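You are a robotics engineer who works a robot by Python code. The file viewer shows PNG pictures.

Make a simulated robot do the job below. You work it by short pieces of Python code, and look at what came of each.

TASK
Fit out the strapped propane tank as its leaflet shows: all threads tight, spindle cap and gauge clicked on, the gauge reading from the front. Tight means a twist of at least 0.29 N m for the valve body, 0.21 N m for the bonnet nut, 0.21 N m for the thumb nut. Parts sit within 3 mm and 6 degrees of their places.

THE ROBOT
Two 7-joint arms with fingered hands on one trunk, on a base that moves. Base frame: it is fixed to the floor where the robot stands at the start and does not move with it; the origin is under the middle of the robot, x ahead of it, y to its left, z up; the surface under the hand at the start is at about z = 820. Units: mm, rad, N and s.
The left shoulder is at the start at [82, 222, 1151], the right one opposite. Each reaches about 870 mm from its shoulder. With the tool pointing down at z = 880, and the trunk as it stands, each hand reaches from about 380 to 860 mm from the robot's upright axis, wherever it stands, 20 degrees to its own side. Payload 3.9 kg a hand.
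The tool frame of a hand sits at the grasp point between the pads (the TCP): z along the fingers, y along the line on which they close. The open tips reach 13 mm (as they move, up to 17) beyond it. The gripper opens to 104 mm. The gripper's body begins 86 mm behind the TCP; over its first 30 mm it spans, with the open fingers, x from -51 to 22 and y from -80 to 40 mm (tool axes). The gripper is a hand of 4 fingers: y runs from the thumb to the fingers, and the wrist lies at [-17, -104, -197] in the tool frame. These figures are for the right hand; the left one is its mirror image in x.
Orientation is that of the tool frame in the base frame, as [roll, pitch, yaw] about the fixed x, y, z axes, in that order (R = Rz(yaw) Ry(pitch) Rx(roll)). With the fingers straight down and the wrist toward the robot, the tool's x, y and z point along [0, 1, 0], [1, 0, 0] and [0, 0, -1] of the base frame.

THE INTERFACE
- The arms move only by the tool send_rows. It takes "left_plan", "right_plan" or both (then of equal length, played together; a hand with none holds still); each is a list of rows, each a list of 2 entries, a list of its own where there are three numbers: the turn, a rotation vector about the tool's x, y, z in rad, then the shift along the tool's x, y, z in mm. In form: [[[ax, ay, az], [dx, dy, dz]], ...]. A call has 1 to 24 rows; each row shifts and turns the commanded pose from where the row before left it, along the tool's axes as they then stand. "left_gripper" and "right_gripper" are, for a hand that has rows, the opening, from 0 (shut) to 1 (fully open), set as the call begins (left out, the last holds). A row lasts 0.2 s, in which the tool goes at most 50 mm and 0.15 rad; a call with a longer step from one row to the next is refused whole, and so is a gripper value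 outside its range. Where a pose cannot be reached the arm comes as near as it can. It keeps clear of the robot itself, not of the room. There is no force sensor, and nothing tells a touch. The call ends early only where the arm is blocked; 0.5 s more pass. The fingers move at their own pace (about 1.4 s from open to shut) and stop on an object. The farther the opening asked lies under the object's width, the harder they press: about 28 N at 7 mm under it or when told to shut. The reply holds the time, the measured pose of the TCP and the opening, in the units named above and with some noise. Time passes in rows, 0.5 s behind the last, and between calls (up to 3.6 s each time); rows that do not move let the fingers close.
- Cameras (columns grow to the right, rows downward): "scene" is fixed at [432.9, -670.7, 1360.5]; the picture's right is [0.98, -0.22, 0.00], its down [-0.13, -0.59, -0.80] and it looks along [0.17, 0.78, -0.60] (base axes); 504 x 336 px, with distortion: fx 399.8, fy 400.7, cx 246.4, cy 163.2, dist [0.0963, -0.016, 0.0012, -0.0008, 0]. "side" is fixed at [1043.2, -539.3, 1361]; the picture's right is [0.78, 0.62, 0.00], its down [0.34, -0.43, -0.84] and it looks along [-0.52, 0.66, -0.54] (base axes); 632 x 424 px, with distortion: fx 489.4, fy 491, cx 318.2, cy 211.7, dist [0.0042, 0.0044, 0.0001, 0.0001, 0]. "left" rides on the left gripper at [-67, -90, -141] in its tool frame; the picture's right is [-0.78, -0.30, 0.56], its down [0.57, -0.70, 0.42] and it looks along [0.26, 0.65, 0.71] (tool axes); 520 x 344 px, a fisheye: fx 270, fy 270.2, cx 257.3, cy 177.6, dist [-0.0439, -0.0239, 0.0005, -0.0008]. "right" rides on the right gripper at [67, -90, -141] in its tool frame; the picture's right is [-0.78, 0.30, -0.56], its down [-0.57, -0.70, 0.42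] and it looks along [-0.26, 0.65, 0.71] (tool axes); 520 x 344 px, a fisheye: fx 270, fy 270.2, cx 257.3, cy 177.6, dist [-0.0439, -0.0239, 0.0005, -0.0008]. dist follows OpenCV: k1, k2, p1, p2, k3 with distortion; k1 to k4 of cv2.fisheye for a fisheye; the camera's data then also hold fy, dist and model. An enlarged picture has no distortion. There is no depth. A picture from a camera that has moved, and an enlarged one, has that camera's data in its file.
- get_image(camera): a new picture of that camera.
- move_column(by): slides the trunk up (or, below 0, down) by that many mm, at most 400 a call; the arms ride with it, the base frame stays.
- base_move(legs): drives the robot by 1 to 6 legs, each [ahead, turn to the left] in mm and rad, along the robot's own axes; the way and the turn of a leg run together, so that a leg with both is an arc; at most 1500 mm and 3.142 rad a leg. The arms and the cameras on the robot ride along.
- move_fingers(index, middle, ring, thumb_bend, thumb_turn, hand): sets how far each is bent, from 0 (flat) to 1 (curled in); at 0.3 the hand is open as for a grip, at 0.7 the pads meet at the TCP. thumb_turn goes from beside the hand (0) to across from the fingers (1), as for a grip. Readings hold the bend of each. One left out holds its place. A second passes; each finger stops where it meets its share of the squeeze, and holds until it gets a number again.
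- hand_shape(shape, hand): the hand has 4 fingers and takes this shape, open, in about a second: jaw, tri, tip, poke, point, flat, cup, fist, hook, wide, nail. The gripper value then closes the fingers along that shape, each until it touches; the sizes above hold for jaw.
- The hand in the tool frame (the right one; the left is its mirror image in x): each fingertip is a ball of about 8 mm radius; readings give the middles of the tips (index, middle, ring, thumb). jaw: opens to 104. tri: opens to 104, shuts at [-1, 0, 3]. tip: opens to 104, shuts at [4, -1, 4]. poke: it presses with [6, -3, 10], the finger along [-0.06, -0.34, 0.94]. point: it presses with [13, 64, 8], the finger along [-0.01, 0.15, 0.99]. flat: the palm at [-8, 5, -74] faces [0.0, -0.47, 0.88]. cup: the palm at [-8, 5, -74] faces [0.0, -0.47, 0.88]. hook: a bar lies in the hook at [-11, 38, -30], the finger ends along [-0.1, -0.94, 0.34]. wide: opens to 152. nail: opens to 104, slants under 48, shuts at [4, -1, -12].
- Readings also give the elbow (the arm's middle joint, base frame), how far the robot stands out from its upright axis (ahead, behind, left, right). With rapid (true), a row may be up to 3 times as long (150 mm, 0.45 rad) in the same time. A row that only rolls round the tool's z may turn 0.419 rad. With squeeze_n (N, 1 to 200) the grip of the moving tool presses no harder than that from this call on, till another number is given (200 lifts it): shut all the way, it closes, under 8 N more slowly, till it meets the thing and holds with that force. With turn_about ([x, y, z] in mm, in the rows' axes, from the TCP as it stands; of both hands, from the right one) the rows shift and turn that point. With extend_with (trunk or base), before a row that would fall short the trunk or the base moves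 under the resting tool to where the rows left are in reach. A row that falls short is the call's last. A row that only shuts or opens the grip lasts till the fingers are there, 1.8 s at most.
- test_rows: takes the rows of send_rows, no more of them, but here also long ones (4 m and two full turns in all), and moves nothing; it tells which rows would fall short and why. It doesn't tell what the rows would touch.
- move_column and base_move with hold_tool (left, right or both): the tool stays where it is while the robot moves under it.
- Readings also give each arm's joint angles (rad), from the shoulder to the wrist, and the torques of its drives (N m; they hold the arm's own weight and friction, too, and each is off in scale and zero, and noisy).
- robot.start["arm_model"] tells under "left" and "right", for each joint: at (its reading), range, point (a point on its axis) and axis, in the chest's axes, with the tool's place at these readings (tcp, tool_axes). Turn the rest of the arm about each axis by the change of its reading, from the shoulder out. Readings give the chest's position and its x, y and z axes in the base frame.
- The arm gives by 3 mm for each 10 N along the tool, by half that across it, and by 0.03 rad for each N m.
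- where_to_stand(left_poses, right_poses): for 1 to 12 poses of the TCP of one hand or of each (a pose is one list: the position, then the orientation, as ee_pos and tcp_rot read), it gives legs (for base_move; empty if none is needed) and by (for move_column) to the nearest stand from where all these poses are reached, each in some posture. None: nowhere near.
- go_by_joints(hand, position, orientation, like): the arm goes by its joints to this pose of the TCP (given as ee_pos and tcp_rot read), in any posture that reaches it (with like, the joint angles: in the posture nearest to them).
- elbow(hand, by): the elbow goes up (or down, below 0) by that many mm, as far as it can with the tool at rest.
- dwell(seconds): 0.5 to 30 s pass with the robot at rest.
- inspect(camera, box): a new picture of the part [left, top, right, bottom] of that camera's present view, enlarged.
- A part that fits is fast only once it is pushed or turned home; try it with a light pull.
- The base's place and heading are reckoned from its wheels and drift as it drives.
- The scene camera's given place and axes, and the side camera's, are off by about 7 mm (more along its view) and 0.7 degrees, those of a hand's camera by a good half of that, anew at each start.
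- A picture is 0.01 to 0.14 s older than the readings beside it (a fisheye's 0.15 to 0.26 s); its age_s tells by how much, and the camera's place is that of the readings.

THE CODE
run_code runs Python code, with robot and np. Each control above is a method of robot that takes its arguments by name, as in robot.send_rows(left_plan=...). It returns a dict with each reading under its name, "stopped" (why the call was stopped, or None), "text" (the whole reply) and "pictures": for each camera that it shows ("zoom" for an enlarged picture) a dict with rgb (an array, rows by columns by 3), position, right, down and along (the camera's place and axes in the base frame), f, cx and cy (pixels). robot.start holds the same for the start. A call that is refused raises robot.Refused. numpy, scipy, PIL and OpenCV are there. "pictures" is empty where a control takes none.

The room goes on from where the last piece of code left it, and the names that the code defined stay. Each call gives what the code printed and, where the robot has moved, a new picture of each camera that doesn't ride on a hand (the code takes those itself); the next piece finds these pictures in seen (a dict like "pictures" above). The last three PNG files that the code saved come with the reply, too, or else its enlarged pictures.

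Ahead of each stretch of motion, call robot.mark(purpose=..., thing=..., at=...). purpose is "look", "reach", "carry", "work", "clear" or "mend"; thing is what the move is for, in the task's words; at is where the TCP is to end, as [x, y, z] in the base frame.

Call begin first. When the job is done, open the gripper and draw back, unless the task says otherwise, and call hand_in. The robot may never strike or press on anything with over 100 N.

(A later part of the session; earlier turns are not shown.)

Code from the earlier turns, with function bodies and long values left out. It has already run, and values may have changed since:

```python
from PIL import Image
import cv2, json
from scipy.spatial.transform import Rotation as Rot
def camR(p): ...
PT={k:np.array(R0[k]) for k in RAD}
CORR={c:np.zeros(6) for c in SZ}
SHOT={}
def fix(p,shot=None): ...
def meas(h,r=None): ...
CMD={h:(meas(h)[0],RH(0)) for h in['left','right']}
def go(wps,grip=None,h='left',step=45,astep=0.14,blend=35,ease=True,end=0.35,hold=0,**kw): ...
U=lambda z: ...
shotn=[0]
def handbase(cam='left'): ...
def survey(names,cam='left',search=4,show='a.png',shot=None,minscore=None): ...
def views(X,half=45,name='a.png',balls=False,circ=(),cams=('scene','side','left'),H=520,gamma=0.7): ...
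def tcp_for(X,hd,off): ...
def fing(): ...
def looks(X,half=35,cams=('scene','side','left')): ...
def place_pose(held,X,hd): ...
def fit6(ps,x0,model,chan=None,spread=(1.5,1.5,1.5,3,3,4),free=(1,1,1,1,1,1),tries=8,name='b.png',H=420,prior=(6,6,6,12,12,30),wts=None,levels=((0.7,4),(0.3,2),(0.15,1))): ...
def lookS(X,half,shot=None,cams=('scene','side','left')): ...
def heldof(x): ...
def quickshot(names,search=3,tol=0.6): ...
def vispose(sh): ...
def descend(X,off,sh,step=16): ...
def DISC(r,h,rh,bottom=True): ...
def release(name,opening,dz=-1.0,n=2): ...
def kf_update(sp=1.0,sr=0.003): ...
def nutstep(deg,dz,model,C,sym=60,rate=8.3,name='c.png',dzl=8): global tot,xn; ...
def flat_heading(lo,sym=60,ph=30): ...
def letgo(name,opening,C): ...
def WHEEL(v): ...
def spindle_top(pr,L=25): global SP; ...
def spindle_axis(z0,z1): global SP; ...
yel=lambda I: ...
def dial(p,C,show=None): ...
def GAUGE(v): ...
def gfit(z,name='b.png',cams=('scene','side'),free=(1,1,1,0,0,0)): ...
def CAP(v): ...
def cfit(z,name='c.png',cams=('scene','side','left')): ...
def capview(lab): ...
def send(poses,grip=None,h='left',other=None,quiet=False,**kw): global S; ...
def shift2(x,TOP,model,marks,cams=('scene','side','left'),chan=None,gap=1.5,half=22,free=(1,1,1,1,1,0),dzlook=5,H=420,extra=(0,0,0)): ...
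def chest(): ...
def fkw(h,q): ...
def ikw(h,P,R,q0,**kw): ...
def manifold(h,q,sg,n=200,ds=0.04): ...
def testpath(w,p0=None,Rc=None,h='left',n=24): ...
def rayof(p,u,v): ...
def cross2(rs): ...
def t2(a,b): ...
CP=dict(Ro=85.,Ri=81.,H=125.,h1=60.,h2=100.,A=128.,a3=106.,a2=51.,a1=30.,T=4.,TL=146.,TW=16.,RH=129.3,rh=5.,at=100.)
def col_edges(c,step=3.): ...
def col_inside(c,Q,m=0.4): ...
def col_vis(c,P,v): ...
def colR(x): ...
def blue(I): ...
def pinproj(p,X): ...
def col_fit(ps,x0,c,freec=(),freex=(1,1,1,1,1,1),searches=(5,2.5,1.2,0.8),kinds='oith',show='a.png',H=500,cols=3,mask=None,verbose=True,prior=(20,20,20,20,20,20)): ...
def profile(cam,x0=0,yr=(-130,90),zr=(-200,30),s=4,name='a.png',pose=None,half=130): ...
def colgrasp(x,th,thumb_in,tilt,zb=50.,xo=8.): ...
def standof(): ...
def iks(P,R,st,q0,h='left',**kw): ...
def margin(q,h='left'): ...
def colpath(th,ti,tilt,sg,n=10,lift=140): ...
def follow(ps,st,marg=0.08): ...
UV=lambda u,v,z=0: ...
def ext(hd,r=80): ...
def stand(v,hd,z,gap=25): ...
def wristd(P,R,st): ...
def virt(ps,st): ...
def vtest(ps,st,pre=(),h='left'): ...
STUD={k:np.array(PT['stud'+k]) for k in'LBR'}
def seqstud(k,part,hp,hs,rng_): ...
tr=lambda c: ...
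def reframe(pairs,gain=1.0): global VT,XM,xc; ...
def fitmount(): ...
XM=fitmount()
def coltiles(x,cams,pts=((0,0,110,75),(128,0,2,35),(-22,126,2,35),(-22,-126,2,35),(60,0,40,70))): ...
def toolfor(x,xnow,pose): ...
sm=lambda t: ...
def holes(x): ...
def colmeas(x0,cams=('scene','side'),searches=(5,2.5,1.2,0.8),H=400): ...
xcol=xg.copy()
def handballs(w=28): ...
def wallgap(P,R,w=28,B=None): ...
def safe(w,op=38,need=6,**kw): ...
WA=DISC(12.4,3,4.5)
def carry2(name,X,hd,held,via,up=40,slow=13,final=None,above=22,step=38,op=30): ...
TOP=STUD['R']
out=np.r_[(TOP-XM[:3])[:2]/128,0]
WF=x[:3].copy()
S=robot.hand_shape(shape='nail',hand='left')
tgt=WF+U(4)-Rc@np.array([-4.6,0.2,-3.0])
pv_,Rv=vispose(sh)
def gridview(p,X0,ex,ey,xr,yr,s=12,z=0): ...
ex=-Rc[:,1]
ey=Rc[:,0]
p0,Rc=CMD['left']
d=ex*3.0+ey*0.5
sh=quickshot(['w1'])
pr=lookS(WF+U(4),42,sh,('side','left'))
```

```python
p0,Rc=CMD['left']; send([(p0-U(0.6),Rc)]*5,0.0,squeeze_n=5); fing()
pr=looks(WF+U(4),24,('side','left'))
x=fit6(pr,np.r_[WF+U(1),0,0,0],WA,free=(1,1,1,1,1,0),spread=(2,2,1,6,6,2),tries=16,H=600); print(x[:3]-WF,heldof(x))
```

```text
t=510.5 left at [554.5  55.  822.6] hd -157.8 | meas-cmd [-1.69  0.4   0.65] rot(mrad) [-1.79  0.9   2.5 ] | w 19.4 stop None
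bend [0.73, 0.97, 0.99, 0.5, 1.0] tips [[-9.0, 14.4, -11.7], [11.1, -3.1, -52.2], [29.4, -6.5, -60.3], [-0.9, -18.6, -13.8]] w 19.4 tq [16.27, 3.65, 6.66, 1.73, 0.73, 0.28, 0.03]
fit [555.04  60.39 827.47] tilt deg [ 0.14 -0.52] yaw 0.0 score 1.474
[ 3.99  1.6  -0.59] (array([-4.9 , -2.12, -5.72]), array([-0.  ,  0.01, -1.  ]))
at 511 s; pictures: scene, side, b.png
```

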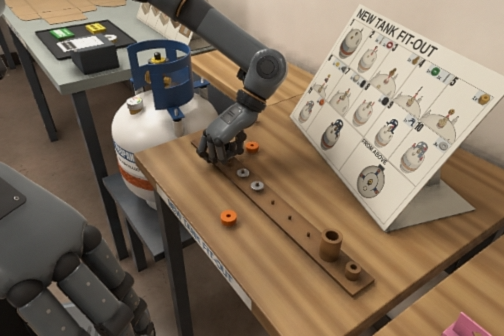

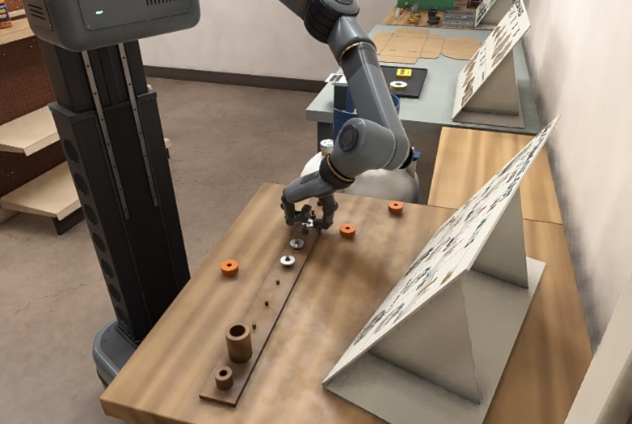

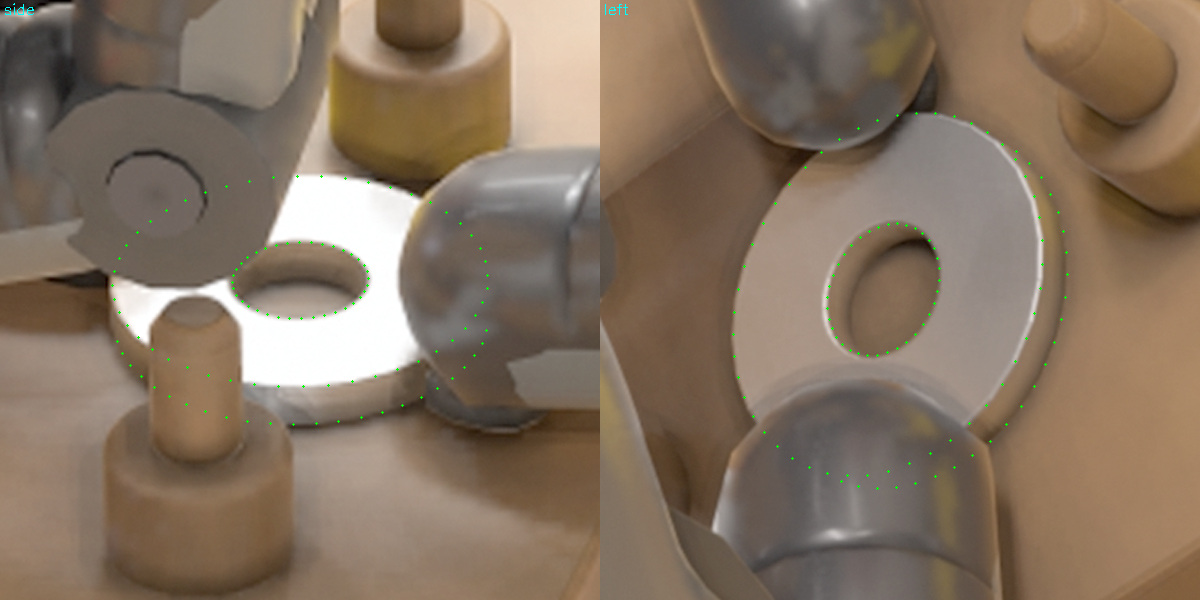

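```python
xw0=x.copy(); p0,Rc=CMD['left']; send([(p0+U(z),Rc) for z in(3,9,17,25,28,28)]); fing()
pr=looks(xw0[:3]+U(28),26,('side','left'))
x=fit6(pr,np.r_[xw0[:3]+U(27),0,0,0],WA,free=(1,1,1,1,1,0),spread=(2,2,2,10,10,2),tries=20,H=600,prior=(6,6,6,40,40,30)); print(x[:3]-WF,heldof(x))
```

```text
t=511.9 left at [555.3  56.7 850.6] hd -157.8 | meas-cmd [-0.89  2.1   0.65] rot(mrad) [-2.72  0.52  2.49] | w 17.5 stop None
bend [0.73, 1.0, 1.0, 0.5, 1.0] tips [[-8.0, 14.4, -11.1], [10.9, -3.8, -55.1], [30.2, -4.8, -63.0], [-0.6, -18.8, -12.4]] w 17.5 tq [17.44, 3.75, 8.41, 1.4, 1.09, 0.61, -0.03]
fit [555.99  61.41 853.35] tilt deg [-1.63  1.56] yaw 0.0 score 1.363
[ 4.95  2.62 25.3 ] (array([-4.57, -1.95, -3.47]), array([-0.01, -0.03, -1.  ]))
at 512 s; pictures: scene, side, b.png
```

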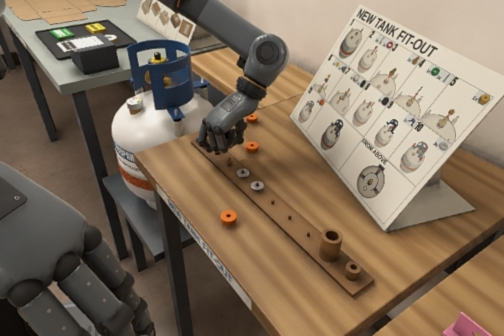

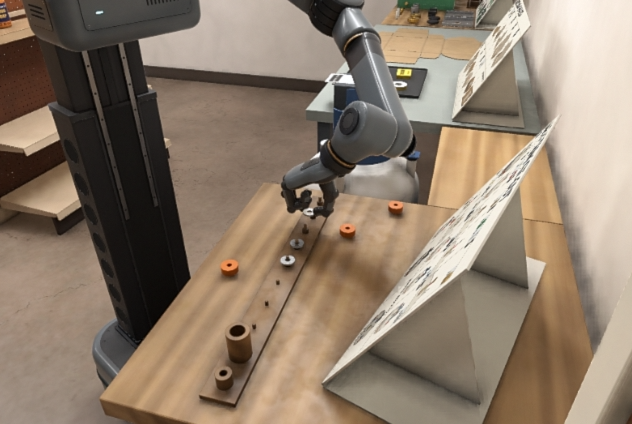

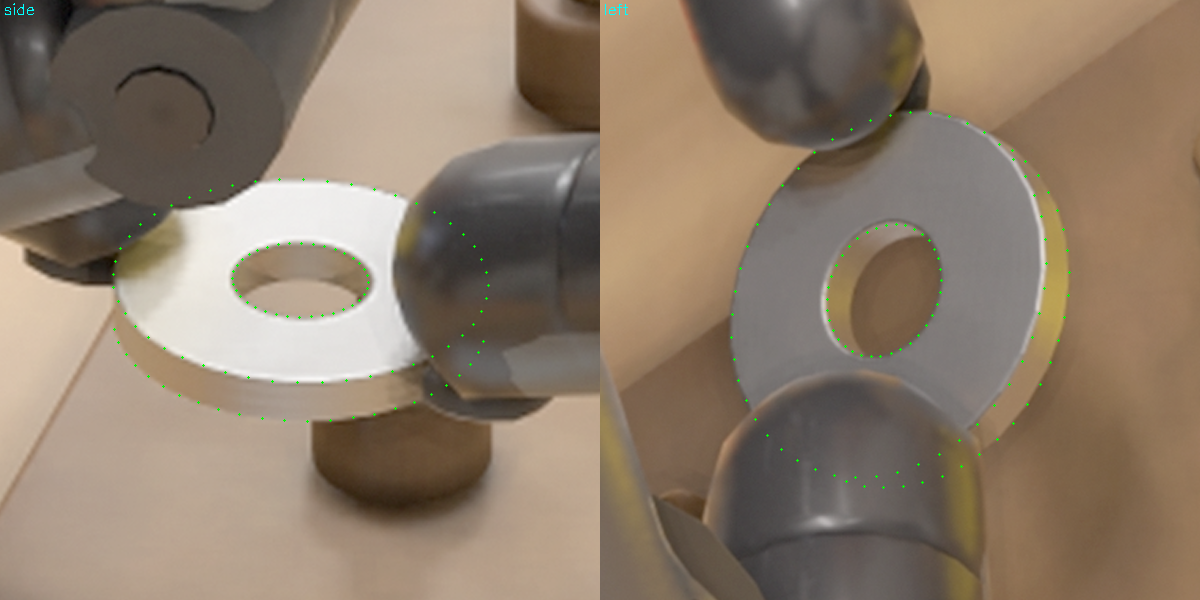

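```python
hN=(np.array([-4.6,-2.0,-3.6]),np.array([-0.01,-0.02,-1.])/np.linalg.norm([0.01,0.02,1]))
for hd in(-160,-165,-170,-175): P,R=place_pose(hN,np.r_[TOP[:2],829.5],hd); print(hd,wallgap(P,R,w=45))
P,R=place_pose(hN,TOP+U(5),-168); p0,Rc=CMD['left']
w=[(p0+U(25),Rc,20),(TOP+out*70+U(38),-166,40),(P+U(22),R,18),(P,R)]; safe(w,op=45)
robot.mark(purpose='carry',thing='washer',at=list(P-U(19)))
go(w,step=30,hold=2); kf_update(); fing(); assert S['left_gripper_width']>10
pr=looks(TOP+U(5),24)
x=fit6(pr,np.r_[TOP+U(5),0,0,0],WA,free=(1,1,1,1,1,0),spread=(2,2,2,3,3,2),tries=16,H=450); print('off',x[:3]-TOP, heldof(x))
```

```text
-160 (np.float64(0.11091810839907623), array([ -67.,  -90., -141.]))
-165 (np.float64(5.215961208535674), array([ -67.,  -90., -141.]))
-170 (np.float64(11.880917865551957), array([ -67.,  -90., -141.]))
-175 (np.float64(19.220022436532233), array([ -67.,  -90., -141.]))
wall gap 22.6 [  -9.   -6. -103.] [470. 266. 846.] every row is in reach
t=514.7 left at [467.2 266.7 846.5] hd -167.9 | meas-cmd [-2.74  0.31  0.08] rot(mrad) [ 1.31 -1.35  2.24] | w 17.5 stop None
bend [0.73, 1.0, 1.0, 0.5, 1.0] tips [[-8.0, 14.4, -11.1], [10.9, -3.8, -55.1], [30.2, -4.8, -63.0], [-0.6, -18.8, -12.4]] w 17.5 tq [12.82, 8.5, 8.75, 1.19, 0.81, 0.52, 0.0]
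fit [469.23 273.47 849.19] tilt deg [0.58 0.15] yaw 0.0 score 1.504
off [-1.64  2.22  4.09] (array([-4.73, -2.04, -3.83]), array([-0.  , -0.02, -1.  ]))
at 515 s; pictures: scene, side, b.png
```

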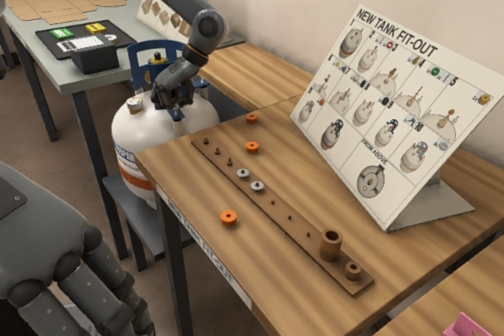

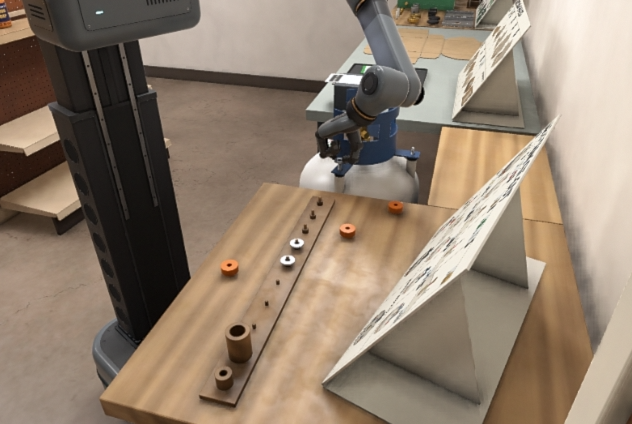

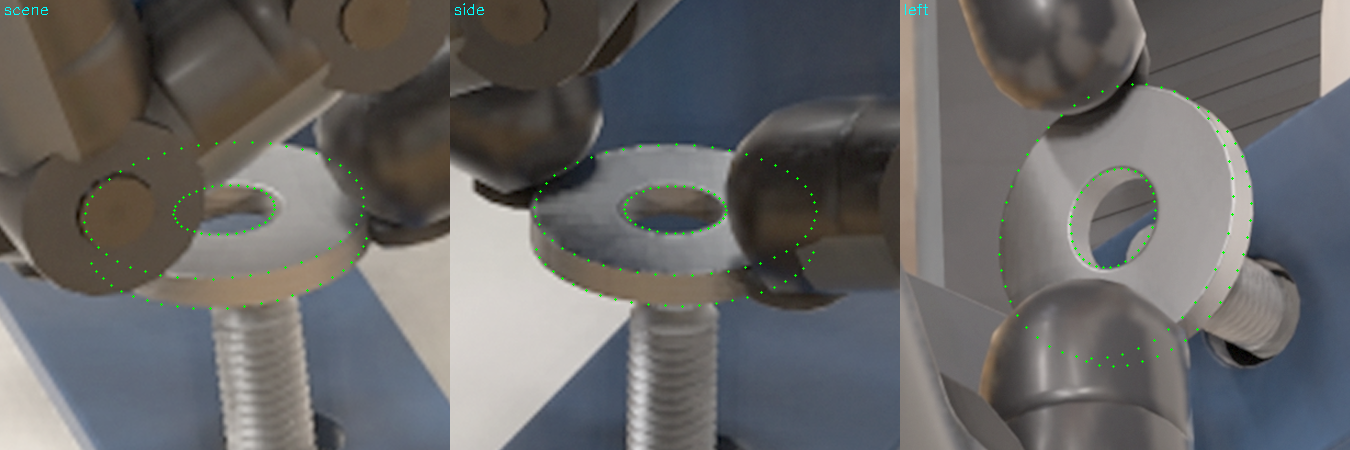

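```python
def centre(x,TOP,model,gap=1.8,cams=('scene','side','left'),yaw=0,gain=0.9,half=22,H=420,level=0.0,dz=3,chan=None,marks=None):
    p0,Rc=CMD['left']; G=Rot.from_rotvec([0,0,np.radians(yaw)]).as_matrix()@Rot.from_rotvec(-level*np.r_[x[3:5],0]/100).as_matrix()
    Xn=x[:3]+(TOP+U(gap)-x[:3])*[gain,gain,0.8]; go([(Xn+G@(p0-x[:3]),G@Rc)],step=4,astep=0.04,hold=2)
    sh=quickshot(marks) if marks else None
    pr=lookS(TOP+U(dz),half,sh,cams); x0=x.copy(); x0[:3]=Xn; x0[3:5]*=1-level; x0[5]+=np.radians(yaw)*100
    x=fit6(pr,x0,model,chan=chan,free=(1,1,1,1,1,0),spread=(1,1,1,2,2,2),tries=10,H=H); print('off',x[:3]-TOP); return x
x=centre(x,TOP,WA,gap=2.0,yaw=-3)
```

```text
t=515.7 left at [469.9 264.5 845.5] hd -171.1 | meas-cmd [-0.21 -0.01  0.72] rot(mrad) [ 1.08 -2.4  -2.94] | w 17.5 stop None
fit [471.36 272.66 847.54] tilt deg [0.57 0.17] yaw -3.0 score 1.379
off [0.48 1.4  2.43]
at 516 s; pictures: scene, side, b.png
```

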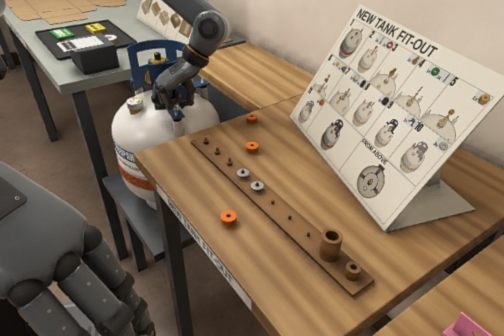

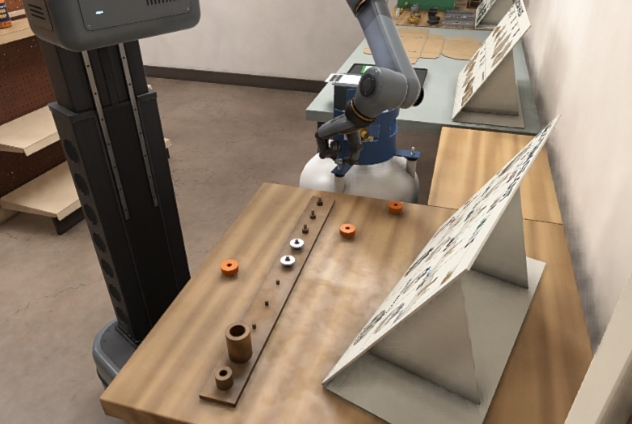

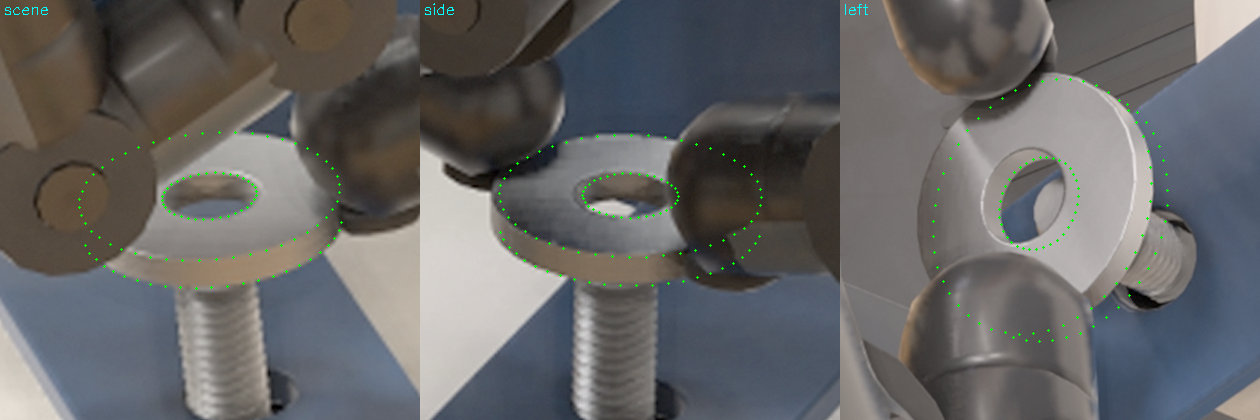

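```python
pr=looks(TOP+U(3),20,('scene','side'))
x=fit6(pr,x,WA,free=(1,1,1,1,1,0),spread=(1,1,1,2,2,2),tries=12,H=600); print('off',x[:3]-TOP)
```

```text
fit [471.43 271.49 848.15] tilt deg [0.06 0.14] yaw -3.0 score 1.126
off [0.56 0.24 3.04]
at 516 s; pictures: b.png
```

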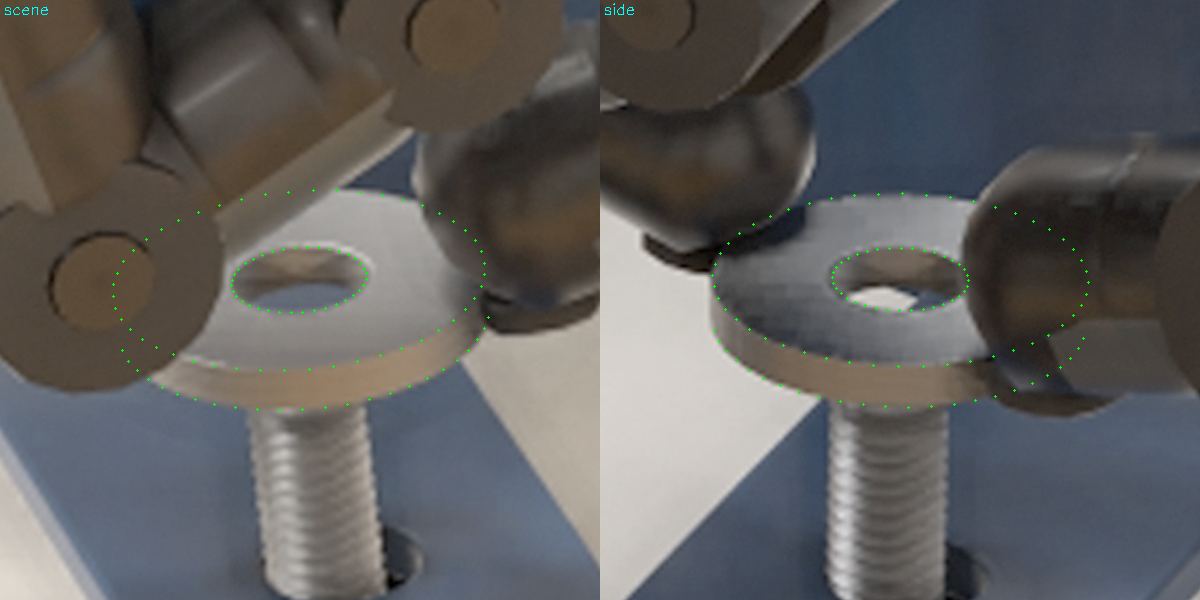

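```python
p0,Rc=CMD['left']; d=np.r_[0.6*(TOP-x[:3])[:2],0]
send([(p0+d-U(z),Rc) for z in (1.2,2.6,4.2,6,8,8)]); fing()
pr=looks(TOP-U(2),20,('scene','side'))
x=fit6(pr,np.r_[TOP-U(5),0,0,0],WA,free=(1,1,1,1,1,0),spread=(1,1,3,4,4,2),tries=14,H=500); print('off',x[:3]-TOP)
```

```text
t=517.2 left at [469.9 264.8 837. ] hd -171.1 | meas-cmd [0.13 0.44 0.22] rot(mrad) [ 1.08 -2.4  -2.94] | w 17.7 stop None
bend [0.73, 1.0, 1.0, 0.5, 1.0] tips [[-8.0, 14.4, -11.1], [10.9, -3.8, -55.1], [30.2, -4.8, -63.0], [-0.6, -18.8, -12.4]] w 17.7 tq [13.05, 7.68, 8.49, 0.86, 0.83, 0.51, 0.02]
fit [471.08 271.31 840.98] tilt deg [4.34 0.54] yaw 0.0 score 1.010
off [ 0.2   0.06 -4.13]
at 517 s; pictures: scene, side, b.png
```

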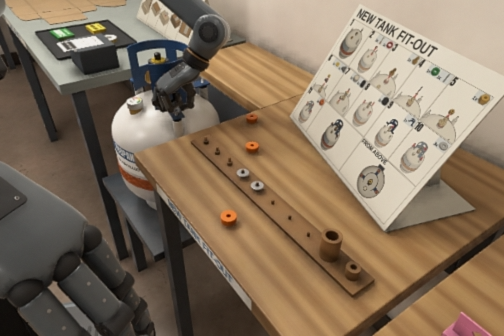

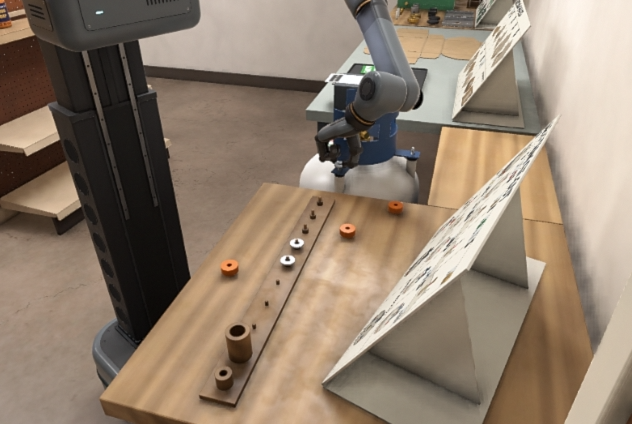

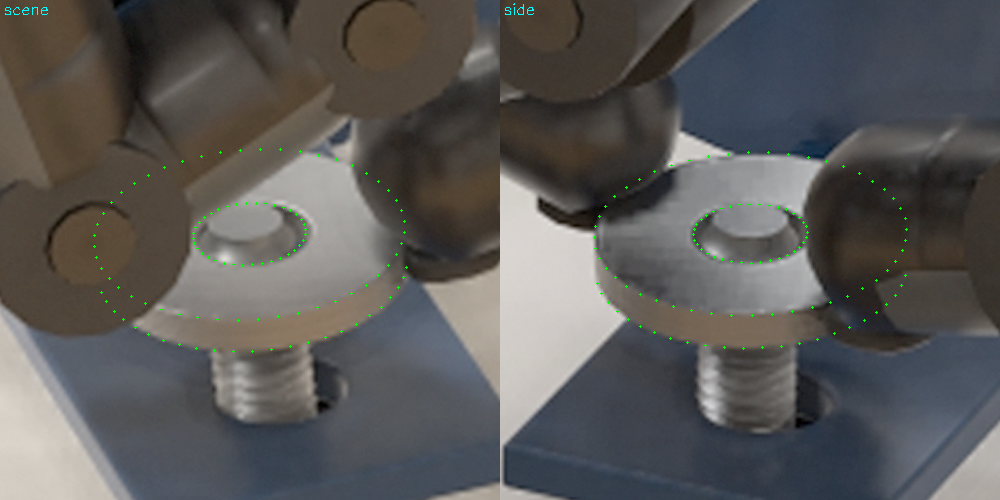

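```python
p0,Rc=CMD['left']
send([(p0-U(z),Rc) for z in (3.5,8,10.8)],quiet=True); print(S['left_ee_pos'])
release('washer',0.32,dz=0,n=2)
W2=np.array(PT['w2']); offN=np.array([-4.6,-1.5,-4.8])   # where the washer's underside is to be in the tool frame
PW=tcp_for(W2-U(3),-108,offN); p0,Rc=CMD['left']
w=[(p0+U(30)+out*2,Rc,12),(TOP+out*70+U(45),-160,40),(PW+U(70),-108,35),(PW+U(28),-108)]; safe(w,op=50)
robot.mark(purpose='reach',thing='washer',at=list(PW))
go(w,hold=2); kf_update(); fing(); print(S['left_joint angles'])
sh=quickshot(['w2']); print(vispose(sh)[0])
pr=looks(TOP-U(13),22,('scene','side')); x=fit6(pr,np.r_[TOP[:2],829.3,0,0,0],WA,free=(1,1,1,1,1,0),spread=(1,1,1,2,2,2),tries=8,H=350); print('off',x[:3]-TOP)
views(W2+U(5),45,balls=True,H=450);
```

```text
[469.8, 265.4, 826.9]
wall gap 22.1 [ -67.  -90. -141.] [470. 264. 838.] every row is in reach
t=522.4 left at [588.9 -12.9 857.9] hd -108.2 | meas-cmd [-1.08  0.04 -1.37] rot(mrad) [ 1.49  2.67 -2.84] | w 33.3 stop None
bend [0.7, 0.93, 0.95, 0.5, 1.0] tips [[-9.0, 23.5, -13.0], [10.6, -3.9, -45.5], [30.3, -6.6, -54.0], [0.6, -26.1, -12.6]] w 33.3 tq [16.62, 3.36, 9.21, 3.14, 1.0, -0.06, 0.07]
[0.876, 0.616, -1.215, 1.152, -1.286, 1.005, 1.695]
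shot 70 {'w2': [-0.7, 1.6]}
  used ['w2'] [-1.13 -0.38  0.12  0.45 -0.85  0.14] [0.02]
[588.75 -12.75 858.36]
fit [471.48 271.05 828.83] tilt deg [ 0.57 -0.24] yaw 0.0 score 0.730
off [  0.61  -0.2  -16.28]
at 522 s; pictures: scene, side, b.png, a.png
```

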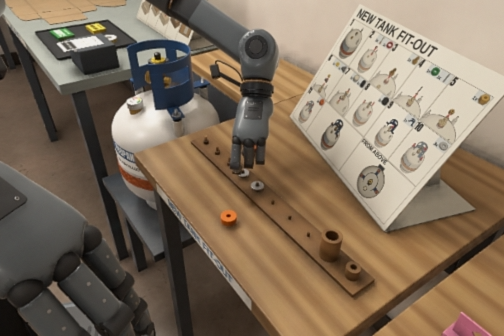

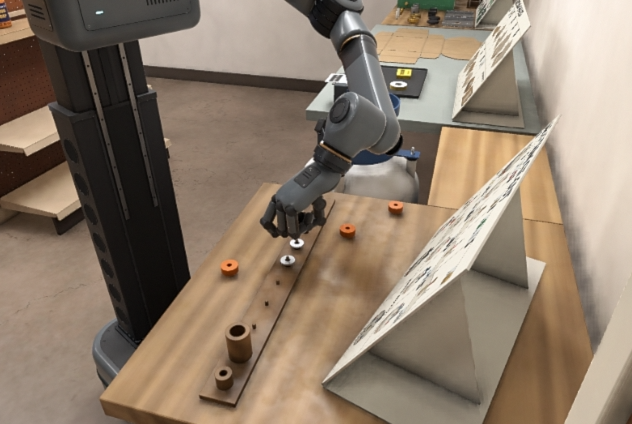

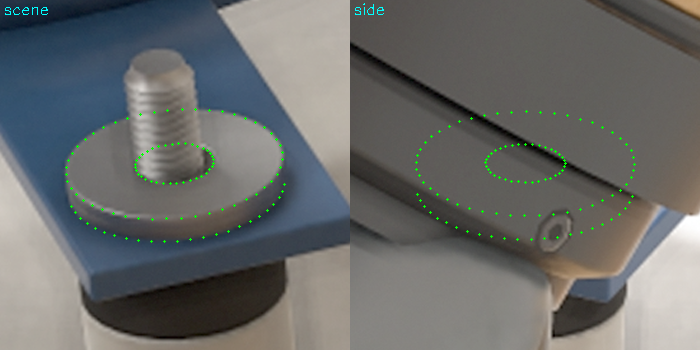

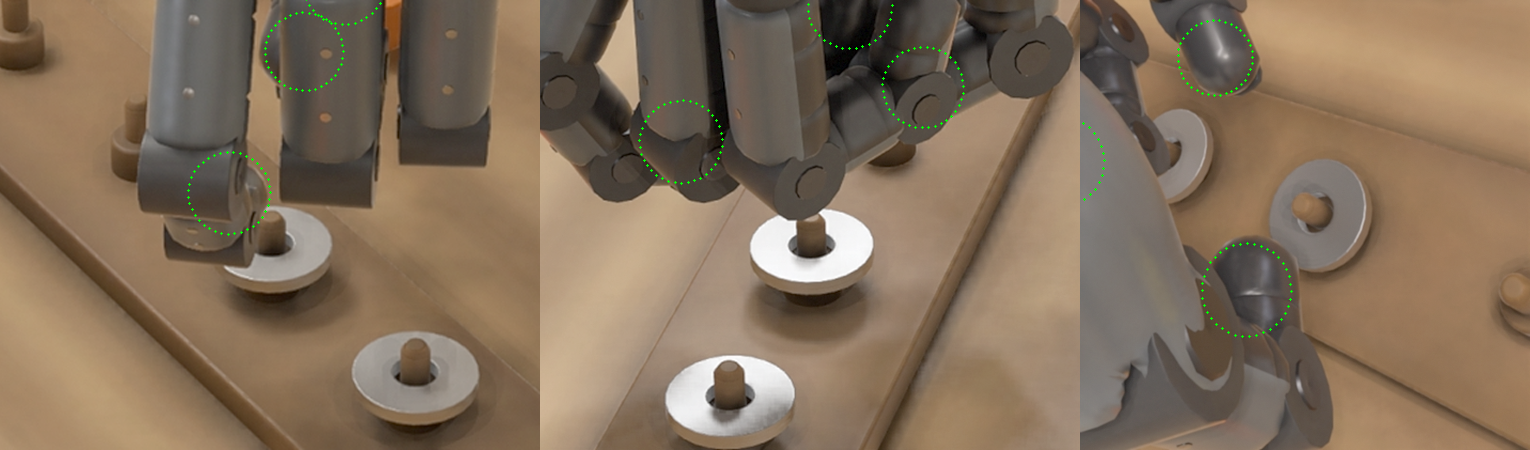

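```python
descend(W2-U(3),offN,sh); dwellS=None
sh=quickshot(['w2']); pv_,Rv=vispose(sh); print(meas('left')[0],pv_,'washer underside in tool',Rv.T@(W2-U(3)-pv_))
pr=lookS(W2,24,sh,('scene','side','left')); views(W2+U(2),26,balls=True,H=480);
```

```text
vis [588.74 -12.75 858.37] d [  1.23  -0.19 -27.1 ]
shot 71 {'w2': [-1.1, 1.0]}
  used ['w2'] [-1.13  0.18 -0.04 -0.19 -0.75  0.11] [0.02]
[590.2 -11.6 830.1] [590.29 -11.96 831.54] washer underside in tool [-4.6  -0.46 -4.52]
at 524 s; pictures: scene, side, a.png
```

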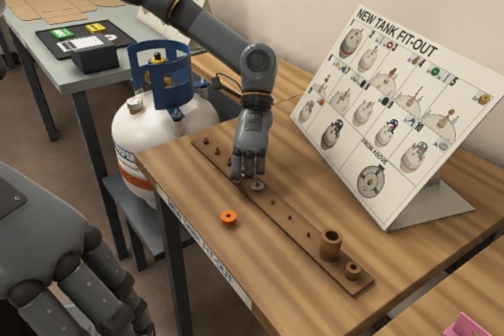

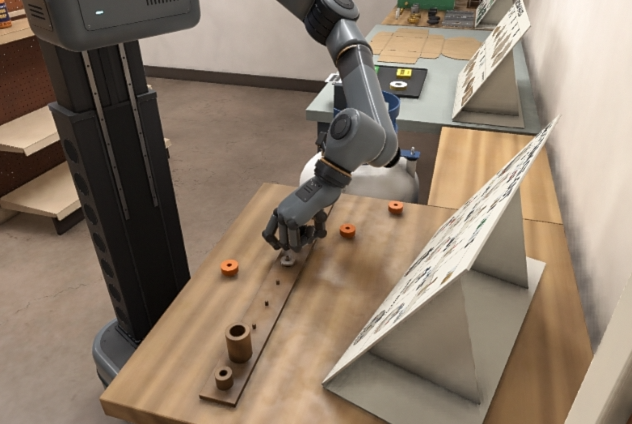

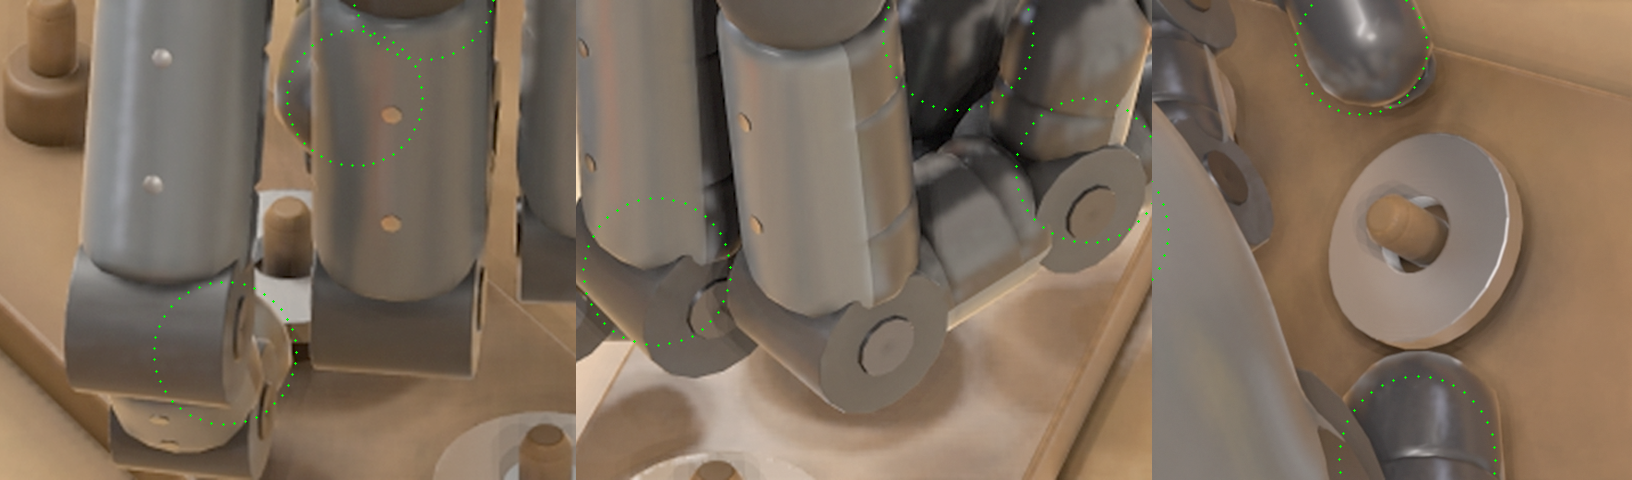

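```python
def handfit(X0,model,half=22,H=500,name='b.png',tries=14,spread=(1.5,1.5,1.5,6,6,2),chan=None):
    """pose of a held part from the hand camera alone"""
    pr=looks(X0+U(2),half,('left',)); x=fit6(pr,np.r_[X0,0,0,0],model,chan=chan,free=(1,1,1,1,1,0),spread=spread,tries=tries,H=H,name=name,prior=(6,6,6,30,30,30)); h=heldof(x); print('held',h); return x,h
p0,Rc=CMD['left']; send([(p0,Rc)]*4,0.0,squeeze_n=5); fing()
x,h1=handfit(W2-U(3),WA,name='c.png')
assert 14<S['left_gripper_width']<24
send([(p0+U(z),Rc) for z in(2,6,12,19,24,24)]); fing()
x,hN=handfit(W2+U(21),WA)
```

```text
t=525.5 left at [590.6 -11.8 831.7] hd -108.2 | meas-cmd [-0.05  1.33  0.15] rot(mrad) [ 2.07 -0.59 -2.  ] | w 17.5 stop None
bend [0.73, 0.98, 1.0, 0.5, 1.0] tips [[-7.9, 15.5, -11.9], [11.4, -3.3, -54.0], [30.5, -6.8, -61.9], [0.1, -19.1, -12.2]] w 17.5 tq [16.97, 3.56, 7.83, 2.57, 0.91, 0.1, -0.05]
fit [586.74 -10.22 834.1 ] tilt deg [-4.85 -0.42] yaw 0.0 score 0.604
held (array([-2.88, -0.25, -2.33]), array([-0.04, -0.08, -1.  ]))
t=526.9 left at [590.5 -12.5 857.8] hd -108.2 | meas-cmd [-0.15  0.63  2.25] rot(mrad) [ 2.07 -0.59 -2.  ] | w 17.8 stop None
bend [0.73, 0.99, 1.0, 0.5, 1.0] tips [[-7.9, 15.5, -11.9], [10.9, -2.9, -54.9], [30.1, -5.3, -62.2], [0.1, -19.1, -12.2]] w 17.8 tq [17.09, 3.9, 9.03, 2.35, 1.18, 0.15, -0.01]
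fit [587.77  -9.22 859.71] tilt deg [-3.    1.24] yaw 0.0 score 0.543
held (array([-3.72, -1.26, -3.81]), array([ 0.  , -0.06, -1.  ]))
at 527 s; pictures: scene, side, c.png, b.png
```

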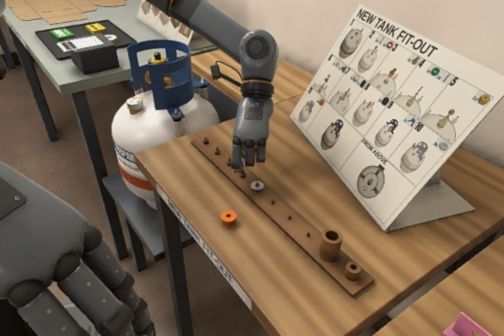

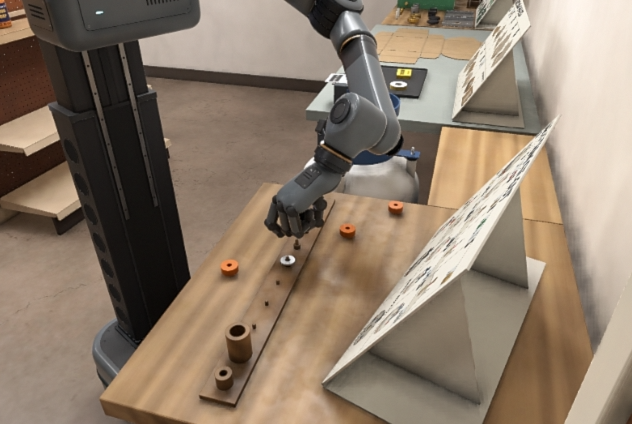

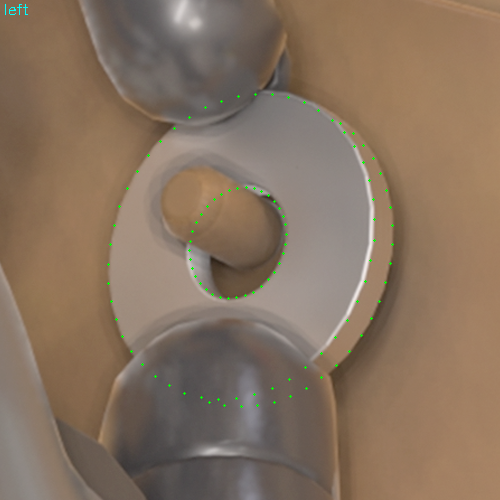

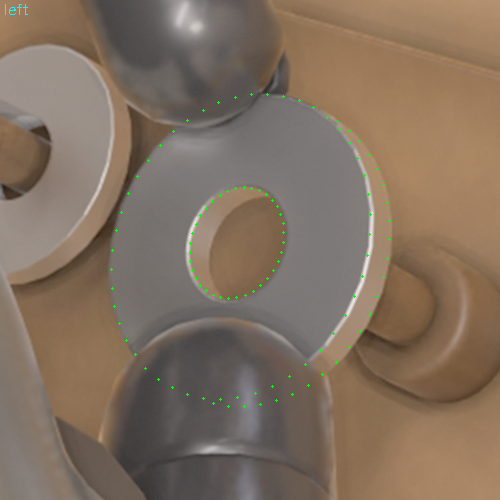

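```python
sv=survey(['w3'],cam='scene',show=None); print(sv[1]['w3'][3]); sv=survey(['w3'],cam='side',show=None); print(sv[1]['w3'][3])
WA=DISC(12.45,3,4.7)
hN=(np.array([-4.3,-1.8,-3.8]),np.array([0,-0.03,-1.])/np.hypot(0.03,1))
TOP=STUD['B']; out=np.r_[(TOP-XM[:3])[:2]/128,0]
P,R=place_pose(hN,TOP+U(5),-73); p0,Rc=CMD['left']
w=[(p0+U(35),Rc,25),(np.array([615,250,905.]),-80,70),(TOP+out*28+[8,-25,42],-73,25),(P+U(20),R,14),(P,R)]; safe(w,op=45)
robot.mark(purpose='carry',thing='washer',at=list(P-U(19)))
go(w,step=34,hold=2); kf_update(); fing(); print(S['left_joint angles']); assert S['left_gripper_width']>10
pr=looks(TOP+U(5),24)
x=fit6(pr,np.r_[TOP+U(5),0,0,0],WA,free=(1,1,1,1,1,0),spread=(2,2,2,3,3,2),tries=16,H=450); print('off',x[:3]-TOP, heldof(x))
```

```text
shot 72 {'w3': [0.0, 0.0]}
[12.51]
shot 73 {'w3': [0.1, 0.1]}
[12.32]
wall gap 19.1 [ -9.   2. -98.] [565. 445. 846.] every row is in reach
t=531.2 left at [565.2 445.9 849.2] hd -73.0 | meas-cmd [0.02 0.48 2.92] rot(mrad) [ 3.07 -1.15 -0.7 ] | w 17.7 stop None
bend [0.73, 1.0, 1.0, 0.5, 1.0] tips [[-7.9, 15.5, -11.9], [10.9, -2.9, -54.9], [30.1, -5.3, -62.2], [0.1, -19.1, -12.2]] w 17.7 tq [10.26, 15.1, 8.6, -0.44, 0.87, 0.33, 0.09]
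[0.278, 1.33, -0.874, 1.094, -0.763, 1.026, 1.218]
fit [561.07 448.01 852.36] tilt deg [-1.67 -2.45] yaw 0.0 score 1.032
off [0.49 2.24 7.23] (array([-3.7 , -1.58, -4.32]), array([-0.03, -0.07, -1.  ]))
at 531 s; pictures: scene, side, b.png
```

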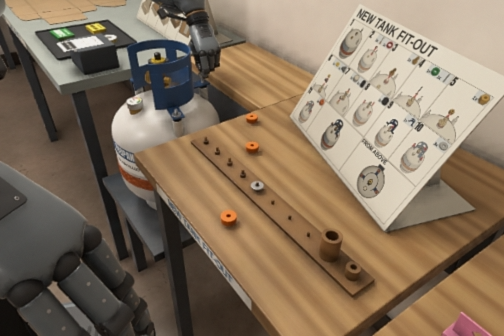

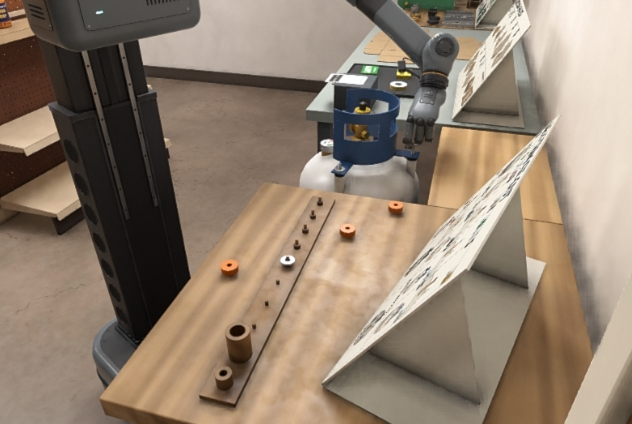

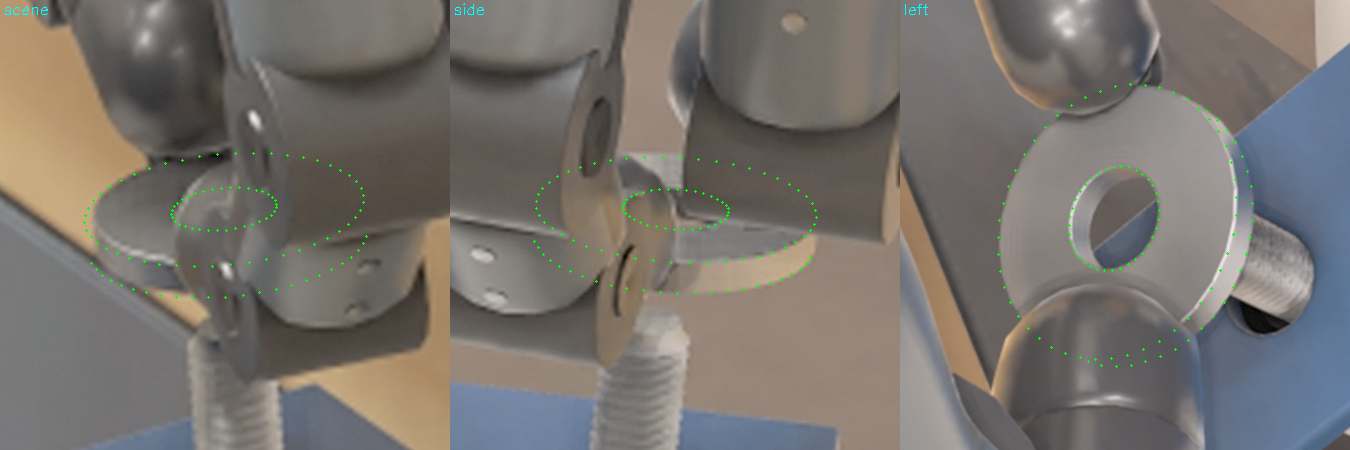

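```python
def colshot(k,show='a.png'):
    a=np.radians({'B':0,'L':100,'R':-100}[k]); pol=lambda r,da,z,h:(r*np.cos(a+np.radians(da)),r*np.sin(a+np.radians(da)),z,h)
    tl=coltiles(xcol,['left'],pts=(pol(120,0,2,40),pol(86,-15,30,55),pol(86,10,70,50),pol(84,-50,60,70)))
    xh,_=col_fit(tl,xcol,CP,searches=(3,1.5,0.8),H=330,cols=4,show=show,prior=(1.2,1.2,1.2,0.25,0.25,0.15))
    G=colR(xcol)@colR(xh).T; b=handbase('left'); f=fix(b); Rb=camR(b); pos=xcol[:3]+G@(f['position']-xh[:3])
    c=np.r_[Rb.T@(pos-np.array(b['position'])),1000*Rot.from_matrix(Rb.T@G@camR(f)).as_rotvec()]-CORR['left']
    shotn[0]+=1; SHOT['left',shotn[0]]=c; print('  shot corr',c,'stud moves',xcol[:3]+G@(STUD[k]-xh[:3])-STUD[k]); return shotn[0]
sh=colshot('B'); pr=lookS(TOP+U(7),24,sh)
x=fit6(pr,x,WA,free=(1,1,1,1,1,0),spread=(1,1,1,2,2,2),tries=12,H=450); print('off',x[:3]-TOP)
x1=fit6({'left':pr['left']},x,WA,free=(1,1,1,1,1,0),spread=(1,1,1,2,2,2),tries=12,name=None); print('hand only off',x1[:3]-TOP)
```

```text
collar [442.49 397.33 824.9 ] tilt deg [-0.04  0.09] yaw 22.91 [(40, 0.16), (61, 0.08), (86, 0.08), (100, 0.06)]
  shot corr [-0.81 -0.19  0.33 -0.16 -1.4   0.31] stud moves [ 0.98 -0.39  0.41]
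fit [561.86 447.67 852.99] tilt deg [-1.8  -1.95] yaw 0.0 score 1.057
off [1.28 1.9  7.86]
fit [562.06 447.57 852.74] tilt deg [ 0.15 -2.23] yaw 0.0 score 0.625
hand only off [1.49 1.8  7.61]
at 531 s; pictures: a.png, b.png
```

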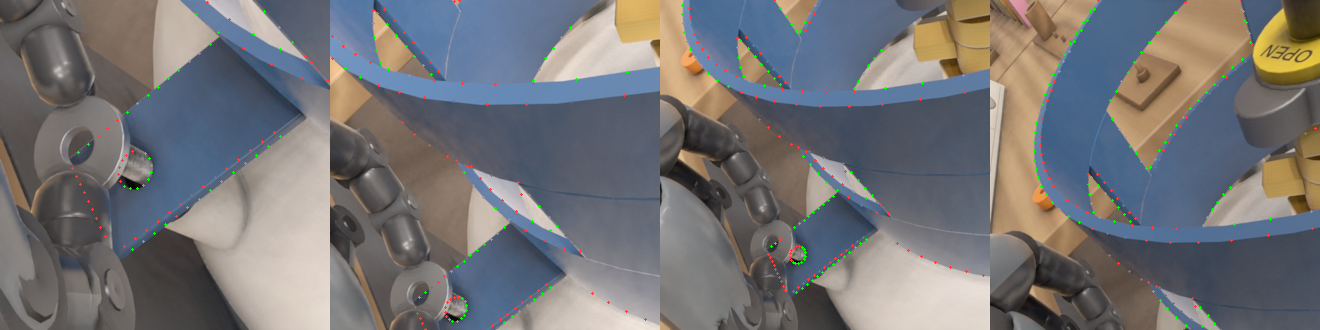

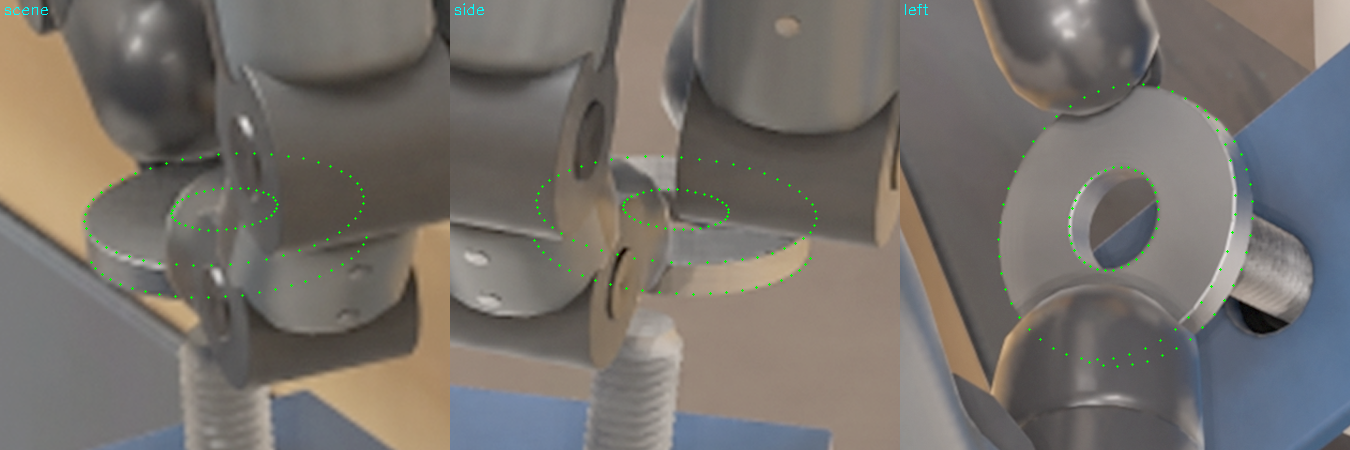

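```python
def centre(x,k,model,gap=2.0,cams=('scene','side','left'),yaw=0,gain=0.9,half=22,H=420,level=0.0,dz=3,chan=None):
    TOP=STUD[k]; p0,Rc=CMD['left']; G=Rot.from_rotvec([0,0,np.radians(yaw)]).as_matrix()@Rot.from_rotvec(-level*np.r_[x[3:5],0]/100).as_matrix()
    Xn=x[:3]+(TOP+U(gap)-x[:3])*[gain,gain,0.9]; go([(Xn+G@(p0-x[:3]),G@Rc)],step=5,astep=0.04,hold=2)
    x0=x.copy(); x0[:3]=Xn; x0[3:5]*=1-level; x0[5]+=np.radians(yaw)*100
    return measure(x0,k,model,cams,half,H,dz,chan)
def measure(x0,k,model,cams=('scene','side','left'),half=22,H=420,dz=3,chan=None,spread=(1,1,1,2,2,2),free=(1,1,1,1,1,0),tries=12):
    sh=colshot(k,show=None) if 'left' in cams else None
    pr=lookS(x0[:3]+U(dz),half,sh,cams); x=fit6(pr,x0,model,chan=chan,free=free,spread=spread,tries=tries,H=H); print('off',x[:3]-STUD[k]); return x
x=centre(x,'B',WA,gap=2.0)
```

```text
t=532.2 left at [564.5 444.6 843. ] hd -73.0 | meas-cmd [0.43 0.68 0.81] rot(mrad) [ 1.74 -0.79 -0.59] | w 17.7 stop None
collar [444.29 397.65 824.79] tilt deg [-0.06  0.05] yaw 22.87 [(39, 0.19), (59, 0.11), (86, 0.08), (96, 0.05)]
  shot corr [ 0.58 -1.15 -0.36 -0.86 -1.05 -0.47] stud moves [-0.85 -0.62  0.45]
fit [561.33 445.14 846.23] tilt deg [-1.42 -2.41] yaw 0.0 score 1.094
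off [ 0.75 -0.63  1.1 ]
at 532 s; pictures: scene, side, b.png
```

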